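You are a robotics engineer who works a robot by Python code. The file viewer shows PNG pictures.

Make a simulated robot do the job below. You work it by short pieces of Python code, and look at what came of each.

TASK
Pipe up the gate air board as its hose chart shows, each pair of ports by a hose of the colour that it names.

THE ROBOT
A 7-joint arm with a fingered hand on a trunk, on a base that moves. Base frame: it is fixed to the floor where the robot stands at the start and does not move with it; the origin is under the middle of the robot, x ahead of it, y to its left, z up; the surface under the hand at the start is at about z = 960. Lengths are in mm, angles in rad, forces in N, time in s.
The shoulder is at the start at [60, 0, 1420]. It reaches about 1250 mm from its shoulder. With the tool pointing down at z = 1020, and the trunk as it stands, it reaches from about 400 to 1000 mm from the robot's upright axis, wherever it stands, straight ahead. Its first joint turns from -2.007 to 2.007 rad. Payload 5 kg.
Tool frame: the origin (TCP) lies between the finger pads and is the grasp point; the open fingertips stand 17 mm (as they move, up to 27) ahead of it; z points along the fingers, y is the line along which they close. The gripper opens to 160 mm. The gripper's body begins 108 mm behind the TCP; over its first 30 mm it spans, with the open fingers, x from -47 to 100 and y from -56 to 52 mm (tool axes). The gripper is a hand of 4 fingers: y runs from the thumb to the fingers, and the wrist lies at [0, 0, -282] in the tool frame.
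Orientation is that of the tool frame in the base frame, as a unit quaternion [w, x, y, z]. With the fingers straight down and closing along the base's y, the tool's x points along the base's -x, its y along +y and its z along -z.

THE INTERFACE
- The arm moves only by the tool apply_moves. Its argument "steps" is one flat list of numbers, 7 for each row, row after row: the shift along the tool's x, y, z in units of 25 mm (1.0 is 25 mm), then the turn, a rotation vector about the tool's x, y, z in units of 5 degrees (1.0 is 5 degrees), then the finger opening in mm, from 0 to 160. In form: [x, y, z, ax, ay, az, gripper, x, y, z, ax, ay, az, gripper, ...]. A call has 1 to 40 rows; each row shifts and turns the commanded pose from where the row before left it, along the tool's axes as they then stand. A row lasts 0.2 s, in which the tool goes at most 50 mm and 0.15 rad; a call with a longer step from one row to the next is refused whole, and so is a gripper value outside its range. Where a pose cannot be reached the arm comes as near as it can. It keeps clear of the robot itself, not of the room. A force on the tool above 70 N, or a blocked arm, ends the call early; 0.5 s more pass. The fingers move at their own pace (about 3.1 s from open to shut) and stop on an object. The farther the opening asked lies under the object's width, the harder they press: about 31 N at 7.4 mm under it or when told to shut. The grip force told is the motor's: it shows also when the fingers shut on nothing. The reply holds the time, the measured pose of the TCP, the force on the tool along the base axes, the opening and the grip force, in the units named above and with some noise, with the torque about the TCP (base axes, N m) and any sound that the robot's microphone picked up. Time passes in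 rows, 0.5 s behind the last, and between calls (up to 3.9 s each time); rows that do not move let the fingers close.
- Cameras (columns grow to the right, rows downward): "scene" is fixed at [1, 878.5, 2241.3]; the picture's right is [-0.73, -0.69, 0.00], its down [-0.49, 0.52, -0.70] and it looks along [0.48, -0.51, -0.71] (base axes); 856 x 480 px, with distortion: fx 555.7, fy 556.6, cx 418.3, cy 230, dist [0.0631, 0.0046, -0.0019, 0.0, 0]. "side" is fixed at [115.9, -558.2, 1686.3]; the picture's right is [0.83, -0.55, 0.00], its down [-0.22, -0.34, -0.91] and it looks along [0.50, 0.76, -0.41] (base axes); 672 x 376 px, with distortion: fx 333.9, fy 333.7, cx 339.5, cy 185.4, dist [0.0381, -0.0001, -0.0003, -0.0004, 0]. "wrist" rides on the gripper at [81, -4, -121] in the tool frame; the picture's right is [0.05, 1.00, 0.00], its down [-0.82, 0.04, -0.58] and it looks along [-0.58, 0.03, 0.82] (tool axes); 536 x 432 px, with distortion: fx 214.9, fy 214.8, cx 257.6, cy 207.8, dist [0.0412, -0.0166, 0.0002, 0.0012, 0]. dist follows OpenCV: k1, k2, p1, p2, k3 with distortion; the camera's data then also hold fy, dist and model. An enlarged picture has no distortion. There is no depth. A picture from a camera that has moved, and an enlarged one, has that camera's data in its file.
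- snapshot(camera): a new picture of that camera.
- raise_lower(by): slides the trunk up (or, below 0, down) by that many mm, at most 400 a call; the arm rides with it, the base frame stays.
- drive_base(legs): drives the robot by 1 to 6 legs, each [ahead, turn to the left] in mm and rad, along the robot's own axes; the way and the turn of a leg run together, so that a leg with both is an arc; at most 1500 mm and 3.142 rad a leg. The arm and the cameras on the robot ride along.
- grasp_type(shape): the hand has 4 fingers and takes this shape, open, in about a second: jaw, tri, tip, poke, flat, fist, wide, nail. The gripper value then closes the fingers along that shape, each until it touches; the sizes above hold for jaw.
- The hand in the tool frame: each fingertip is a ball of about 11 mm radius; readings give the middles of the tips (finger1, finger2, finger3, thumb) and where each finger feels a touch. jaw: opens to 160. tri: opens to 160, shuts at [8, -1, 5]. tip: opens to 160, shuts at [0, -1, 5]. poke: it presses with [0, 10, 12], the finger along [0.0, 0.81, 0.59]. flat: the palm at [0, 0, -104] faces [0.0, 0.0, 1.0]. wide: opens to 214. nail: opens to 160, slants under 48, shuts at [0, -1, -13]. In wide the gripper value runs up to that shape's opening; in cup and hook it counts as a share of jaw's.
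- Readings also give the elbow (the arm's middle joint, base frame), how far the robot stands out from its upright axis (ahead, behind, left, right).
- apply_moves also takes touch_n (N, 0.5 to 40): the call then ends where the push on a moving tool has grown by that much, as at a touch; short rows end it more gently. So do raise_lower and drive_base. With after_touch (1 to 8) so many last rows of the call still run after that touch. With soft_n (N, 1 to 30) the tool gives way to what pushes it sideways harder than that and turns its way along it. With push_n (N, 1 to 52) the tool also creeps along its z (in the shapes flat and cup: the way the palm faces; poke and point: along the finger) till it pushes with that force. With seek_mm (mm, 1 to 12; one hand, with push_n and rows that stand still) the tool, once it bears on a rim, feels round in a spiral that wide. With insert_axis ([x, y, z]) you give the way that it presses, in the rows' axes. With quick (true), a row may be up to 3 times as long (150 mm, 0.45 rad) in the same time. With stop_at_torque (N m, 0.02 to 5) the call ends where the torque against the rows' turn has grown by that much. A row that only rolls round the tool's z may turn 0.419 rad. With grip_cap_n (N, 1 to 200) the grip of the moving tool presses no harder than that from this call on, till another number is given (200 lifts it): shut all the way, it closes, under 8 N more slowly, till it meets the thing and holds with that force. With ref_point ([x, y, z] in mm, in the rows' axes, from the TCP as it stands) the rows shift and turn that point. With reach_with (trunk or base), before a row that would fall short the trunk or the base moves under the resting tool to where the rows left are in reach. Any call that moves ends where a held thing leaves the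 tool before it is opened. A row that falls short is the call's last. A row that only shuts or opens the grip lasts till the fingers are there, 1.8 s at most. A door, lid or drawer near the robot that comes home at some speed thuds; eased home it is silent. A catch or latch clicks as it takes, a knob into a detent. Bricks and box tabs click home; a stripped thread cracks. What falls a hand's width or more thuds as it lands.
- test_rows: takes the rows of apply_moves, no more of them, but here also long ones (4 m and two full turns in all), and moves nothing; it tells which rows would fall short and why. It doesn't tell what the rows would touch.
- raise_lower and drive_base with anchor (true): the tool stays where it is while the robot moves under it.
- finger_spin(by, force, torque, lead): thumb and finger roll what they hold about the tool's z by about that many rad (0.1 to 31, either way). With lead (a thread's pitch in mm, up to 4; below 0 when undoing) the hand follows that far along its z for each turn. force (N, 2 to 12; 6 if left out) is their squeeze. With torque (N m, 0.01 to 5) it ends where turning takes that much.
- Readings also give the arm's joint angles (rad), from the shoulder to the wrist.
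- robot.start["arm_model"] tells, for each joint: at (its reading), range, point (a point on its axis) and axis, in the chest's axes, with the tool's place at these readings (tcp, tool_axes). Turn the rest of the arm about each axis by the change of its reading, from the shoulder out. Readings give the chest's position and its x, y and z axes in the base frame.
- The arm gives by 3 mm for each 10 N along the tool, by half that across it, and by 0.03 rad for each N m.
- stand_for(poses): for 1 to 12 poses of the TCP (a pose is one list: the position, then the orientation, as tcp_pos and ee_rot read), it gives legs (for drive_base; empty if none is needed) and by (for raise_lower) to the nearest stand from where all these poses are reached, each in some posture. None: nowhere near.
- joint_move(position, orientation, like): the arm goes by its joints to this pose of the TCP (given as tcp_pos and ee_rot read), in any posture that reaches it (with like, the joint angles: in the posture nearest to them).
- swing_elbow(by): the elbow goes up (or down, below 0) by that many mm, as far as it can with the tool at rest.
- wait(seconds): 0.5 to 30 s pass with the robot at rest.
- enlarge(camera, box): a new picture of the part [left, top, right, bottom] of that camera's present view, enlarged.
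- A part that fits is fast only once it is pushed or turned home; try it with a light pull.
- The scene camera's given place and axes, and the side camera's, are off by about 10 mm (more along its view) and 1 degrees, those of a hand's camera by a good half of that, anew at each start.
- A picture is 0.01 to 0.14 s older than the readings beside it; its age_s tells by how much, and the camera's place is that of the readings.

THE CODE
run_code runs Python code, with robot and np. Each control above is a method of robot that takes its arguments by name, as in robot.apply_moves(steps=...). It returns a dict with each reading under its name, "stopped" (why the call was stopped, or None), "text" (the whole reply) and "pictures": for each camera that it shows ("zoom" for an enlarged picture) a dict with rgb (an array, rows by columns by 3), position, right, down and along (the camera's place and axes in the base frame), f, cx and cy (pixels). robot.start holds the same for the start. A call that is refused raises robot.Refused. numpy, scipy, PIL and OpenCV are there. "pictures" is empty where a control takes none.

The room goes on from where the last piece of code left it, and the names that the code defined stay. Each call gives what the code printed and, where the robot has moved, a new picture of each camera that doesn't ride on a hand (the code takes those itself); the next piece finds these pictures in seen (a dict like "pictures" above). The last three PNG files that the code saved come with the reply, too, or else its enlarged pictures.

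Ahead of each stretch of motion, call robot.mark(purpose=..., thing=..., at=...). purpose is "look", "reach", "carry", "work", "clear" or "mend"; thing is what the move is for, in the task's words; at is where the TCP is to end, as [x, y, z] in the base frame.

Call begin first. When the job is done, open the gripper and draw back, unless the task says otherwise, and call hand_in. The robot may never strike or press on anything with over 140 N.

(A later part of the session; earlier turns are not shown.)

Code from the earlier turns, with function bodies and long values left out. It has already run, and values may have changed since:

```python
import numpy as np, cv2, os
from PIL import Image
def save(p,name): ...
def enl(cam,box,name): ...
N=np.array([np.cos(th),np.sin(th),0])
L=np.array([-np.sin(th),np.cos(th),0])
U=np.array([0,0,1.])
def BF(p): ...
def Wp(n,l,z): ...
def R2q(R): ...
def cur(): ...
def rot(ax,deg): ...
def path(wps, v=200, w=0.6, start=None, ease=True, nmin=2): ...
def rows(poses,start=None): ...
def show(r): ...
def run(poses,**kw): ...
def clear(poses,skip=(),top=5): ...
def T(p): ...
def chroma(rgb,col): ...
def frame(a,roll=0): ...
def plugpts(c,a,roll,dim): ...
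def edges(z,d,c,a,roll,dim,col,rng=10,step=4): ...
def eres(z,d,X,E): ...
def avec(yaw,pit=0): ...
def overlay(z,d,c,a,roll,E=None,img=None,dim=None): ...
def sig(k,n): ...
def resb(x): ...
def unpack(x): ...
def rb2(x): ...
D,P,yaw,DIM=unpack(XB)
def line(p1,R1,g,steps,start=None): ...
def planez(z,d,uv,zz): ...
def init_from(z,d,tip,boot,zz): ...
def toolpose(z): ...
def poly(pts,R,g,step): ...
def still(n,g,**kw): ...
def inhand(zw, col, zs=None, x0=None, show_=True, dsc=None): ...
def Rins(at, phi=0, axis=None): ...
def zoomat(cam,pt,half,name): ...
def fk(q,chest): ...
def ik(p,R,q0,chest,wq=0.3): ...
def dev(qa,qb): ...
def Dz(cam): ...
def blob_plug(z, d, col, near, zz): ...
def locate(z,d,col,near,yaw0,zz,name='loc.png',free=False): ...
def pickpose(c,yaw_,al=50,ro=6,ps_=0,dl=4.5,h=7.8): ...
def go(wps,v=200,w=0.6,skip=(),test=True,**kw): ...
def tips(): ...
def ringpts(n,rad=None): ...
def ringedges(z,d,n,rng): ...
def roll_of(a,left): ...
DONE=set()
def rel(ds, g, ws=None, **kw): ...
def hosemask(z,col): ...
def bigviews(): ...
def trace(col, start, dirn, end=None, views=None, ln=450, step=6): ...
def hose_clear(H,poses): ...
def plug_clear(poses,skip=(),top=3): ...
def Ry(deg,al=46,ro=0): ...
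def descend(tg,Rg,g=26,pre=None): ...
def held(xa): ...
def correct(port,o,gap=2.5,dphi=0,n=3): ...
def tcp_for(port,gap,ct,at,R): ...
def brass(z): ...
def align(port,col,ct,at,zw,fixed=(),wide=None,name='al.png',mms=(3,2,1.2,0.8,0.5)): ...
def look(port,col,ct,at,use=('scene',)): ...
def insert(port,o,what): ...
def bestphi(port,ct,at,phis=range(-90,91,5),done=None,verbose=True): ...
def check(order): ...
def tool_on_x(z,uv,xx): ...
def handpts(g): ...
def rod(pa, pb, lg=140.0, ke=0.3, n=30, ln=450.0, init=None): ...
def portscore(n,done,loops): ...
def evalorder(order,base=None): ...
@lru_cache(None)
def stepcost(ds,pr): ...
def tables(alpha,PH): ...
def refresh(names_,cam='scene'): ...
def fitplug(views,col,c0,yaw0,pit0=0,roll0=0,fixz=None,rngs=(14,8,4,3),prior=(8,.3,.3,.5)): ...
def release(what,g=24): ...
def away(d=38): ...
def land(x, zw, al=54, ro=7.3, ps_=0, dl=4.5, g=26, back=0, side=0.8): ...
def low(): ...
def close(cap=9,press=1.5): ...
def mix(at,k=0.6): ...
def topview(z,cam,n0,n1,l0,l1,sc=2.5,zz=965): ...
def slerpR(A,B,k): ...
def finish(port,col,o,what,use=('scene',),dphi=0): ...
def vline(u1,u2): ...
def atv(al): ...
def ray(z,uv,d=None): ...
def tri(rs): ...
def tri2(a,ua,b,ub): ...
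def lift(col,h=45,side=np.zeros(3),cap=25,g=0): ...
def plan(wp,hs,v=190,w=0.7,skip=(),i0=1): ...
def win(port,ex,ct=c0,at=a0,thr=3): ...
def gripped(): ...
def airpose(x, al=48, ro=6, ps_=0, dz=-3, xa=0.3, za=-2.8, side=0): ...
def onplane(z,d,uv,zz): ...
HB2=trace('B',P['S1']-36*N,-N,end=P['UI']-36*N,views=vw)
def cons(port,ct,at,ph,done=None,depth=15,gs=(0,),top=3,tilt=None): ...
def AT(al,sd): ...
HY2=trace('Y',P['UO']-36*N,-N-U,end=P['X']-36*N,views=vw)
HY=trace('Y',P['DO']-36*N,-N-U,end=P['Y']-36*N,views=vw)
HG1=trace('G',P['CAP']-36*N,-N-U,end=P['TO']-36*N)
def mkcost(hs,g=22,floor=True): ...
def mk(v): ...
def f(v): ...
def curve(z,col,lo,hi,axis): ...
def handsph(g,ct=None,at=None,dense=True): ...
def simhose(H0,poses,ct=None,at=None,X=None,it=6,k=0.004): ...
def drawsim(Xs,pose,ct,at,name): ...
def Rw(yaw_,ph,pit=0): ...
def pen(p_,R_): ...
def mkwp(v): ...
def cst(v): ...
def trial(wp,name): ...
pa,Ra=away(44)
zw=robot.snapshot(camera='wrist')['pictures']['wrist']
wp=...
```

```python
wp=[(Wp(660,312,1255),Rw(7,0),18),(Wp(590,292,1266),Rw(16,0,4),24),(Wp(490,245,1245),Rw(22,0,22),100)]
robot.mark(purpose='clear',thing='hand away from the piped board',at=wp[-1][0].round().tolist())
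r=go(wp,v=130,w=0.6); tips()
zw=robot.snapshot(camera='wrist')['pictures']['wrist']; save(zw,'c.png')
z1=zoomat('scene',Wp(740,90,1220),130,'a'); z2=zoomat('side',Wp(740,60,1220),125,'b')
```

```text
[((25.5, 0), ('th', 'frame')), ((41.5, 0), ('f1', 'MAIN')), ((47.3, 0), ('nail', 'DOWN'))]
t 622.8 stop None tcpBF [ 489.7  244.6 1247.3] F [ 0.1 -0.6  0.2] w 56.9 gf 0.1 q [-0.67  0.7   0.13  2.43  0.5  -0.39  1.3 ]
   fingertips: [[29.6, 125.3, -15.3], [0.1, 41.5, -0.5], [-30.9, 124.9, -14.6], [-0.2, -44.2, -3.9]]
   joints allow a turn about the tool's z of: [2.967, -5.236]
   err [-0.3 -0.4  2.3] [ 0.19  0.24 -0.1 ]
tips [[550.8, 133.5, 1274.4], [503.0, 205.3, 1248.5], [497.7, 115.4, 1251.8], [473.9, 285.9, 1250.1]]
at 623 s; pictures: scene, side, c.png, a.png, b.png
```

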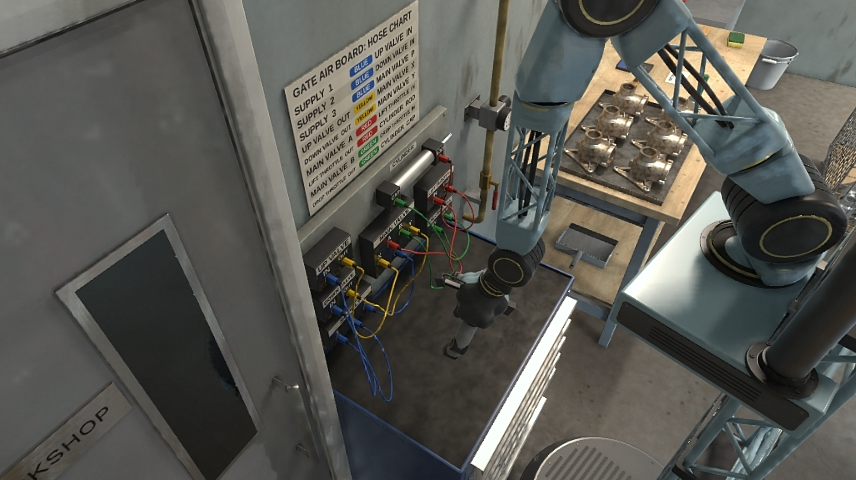

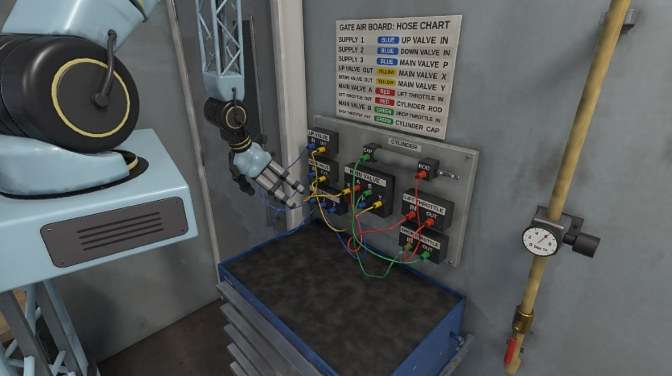

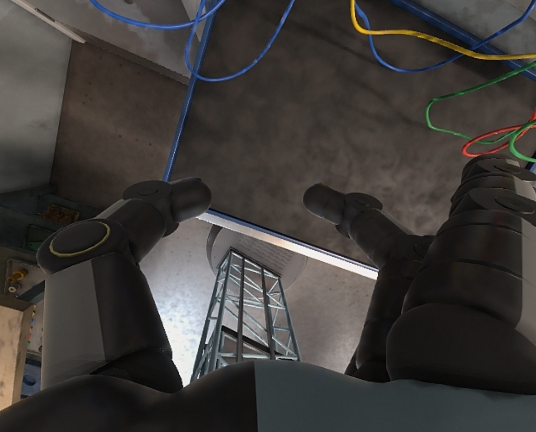

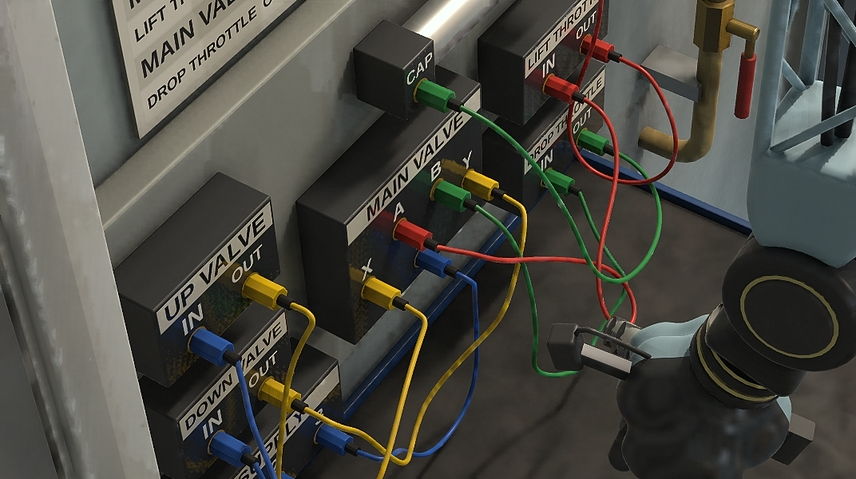

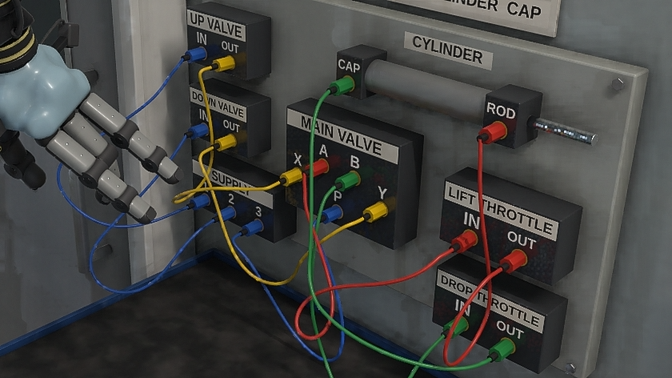

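```python
from PIL import ImageDraw
names=['S1','UI','S2','DI','S3','P','UO','X','DO','Y','A','LI','LO','ROD','B','TI','TO','CAP']
print(sorted(DONE),len(DONE))
for cam,half,nm in (('scene',24,'fs.png'),('side',20,'fd.png')):
    tiles=[]
    for n in names:
        z=zoomat(cam,P[n]-12*N,half,'tmp'); im=Image.fromarray(z['rgb']).resize((320,180)); ImageDraw.Draw(im).text((4,4),n,fill=(255,255,255)); tiles.append(np.array(im))
    os.remove('tmp.png')
    Image.fromarray(np.vstack([np.hstack(tiles[i:i+6]) for i in (0,6,12)])).save(nm)
z=enl('side',[325,10,475,145],'chart')
```

```text
['A', 'B', 'CAP', 'DI', 'DO', 'LI', 'LO', 'P', 'ROD', 'S1', 'S2', 'S3', 'TI', 'TO', 'UI', 'UO', 'X', 'Y'] 18
at 623 s; pictures: fs.png, fd.png, chart.png
```

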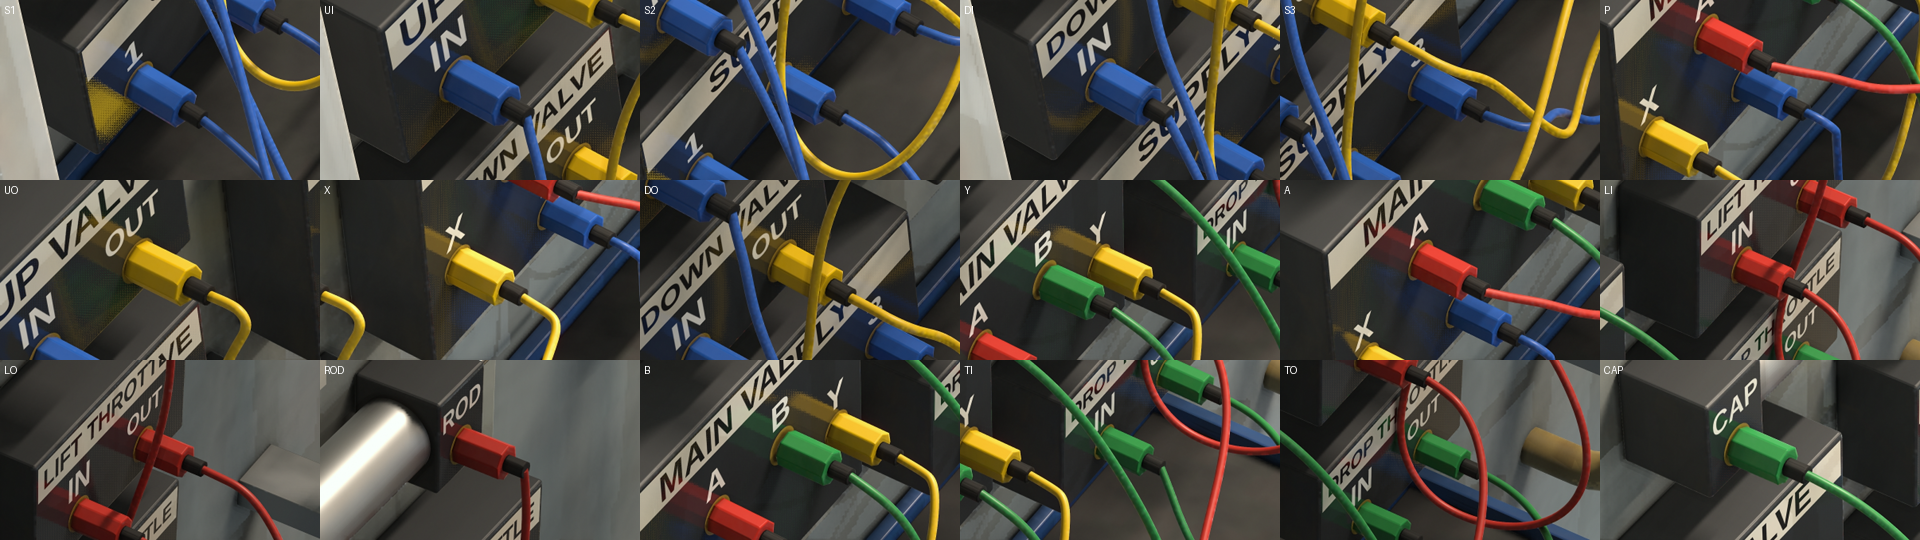

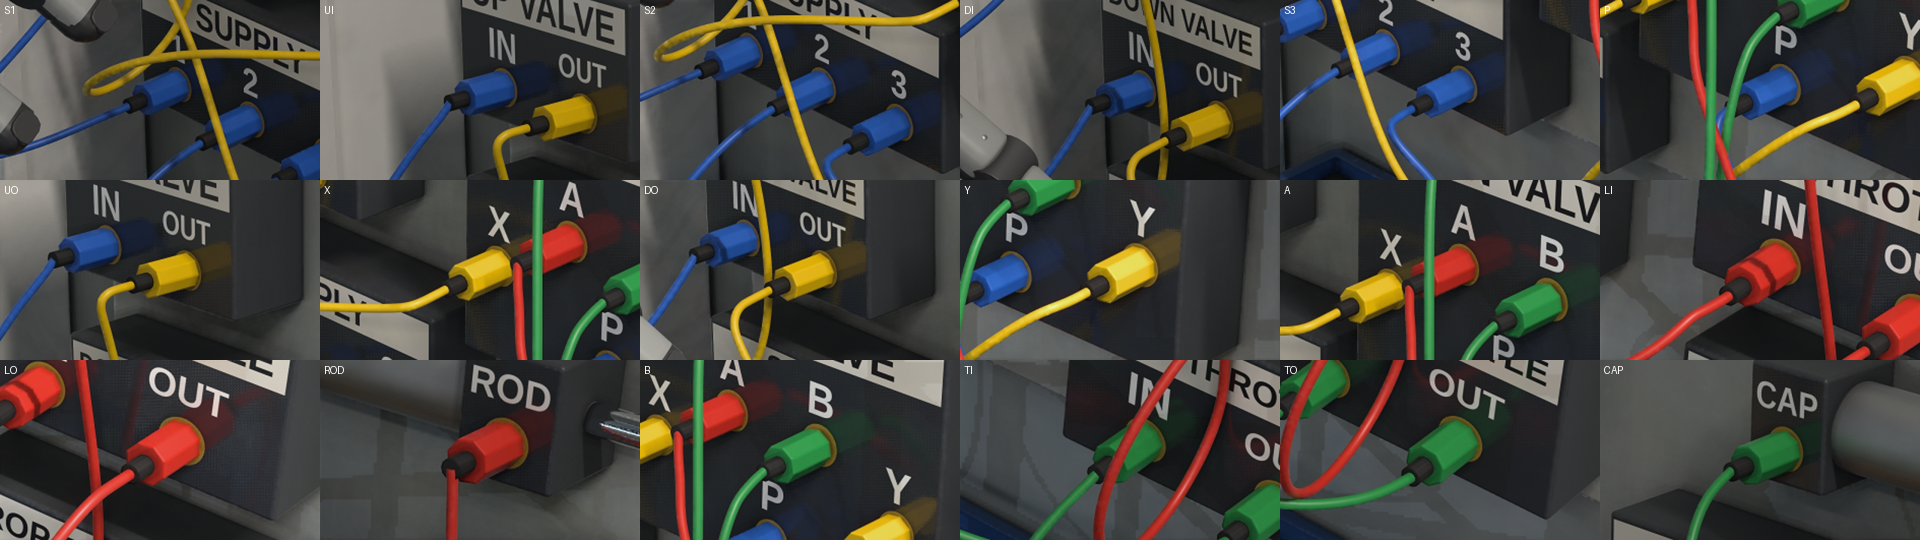

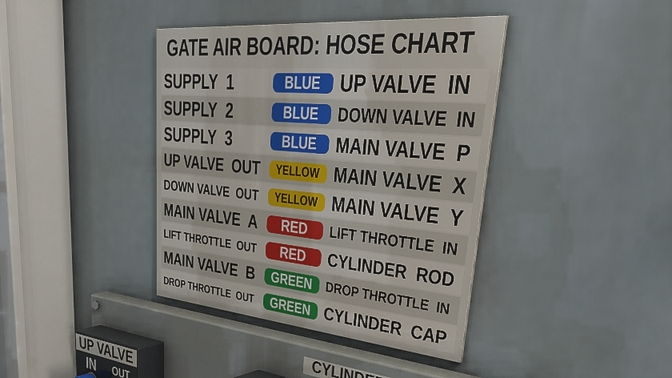

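Request:
hand_in()

```text
Handed in.
```

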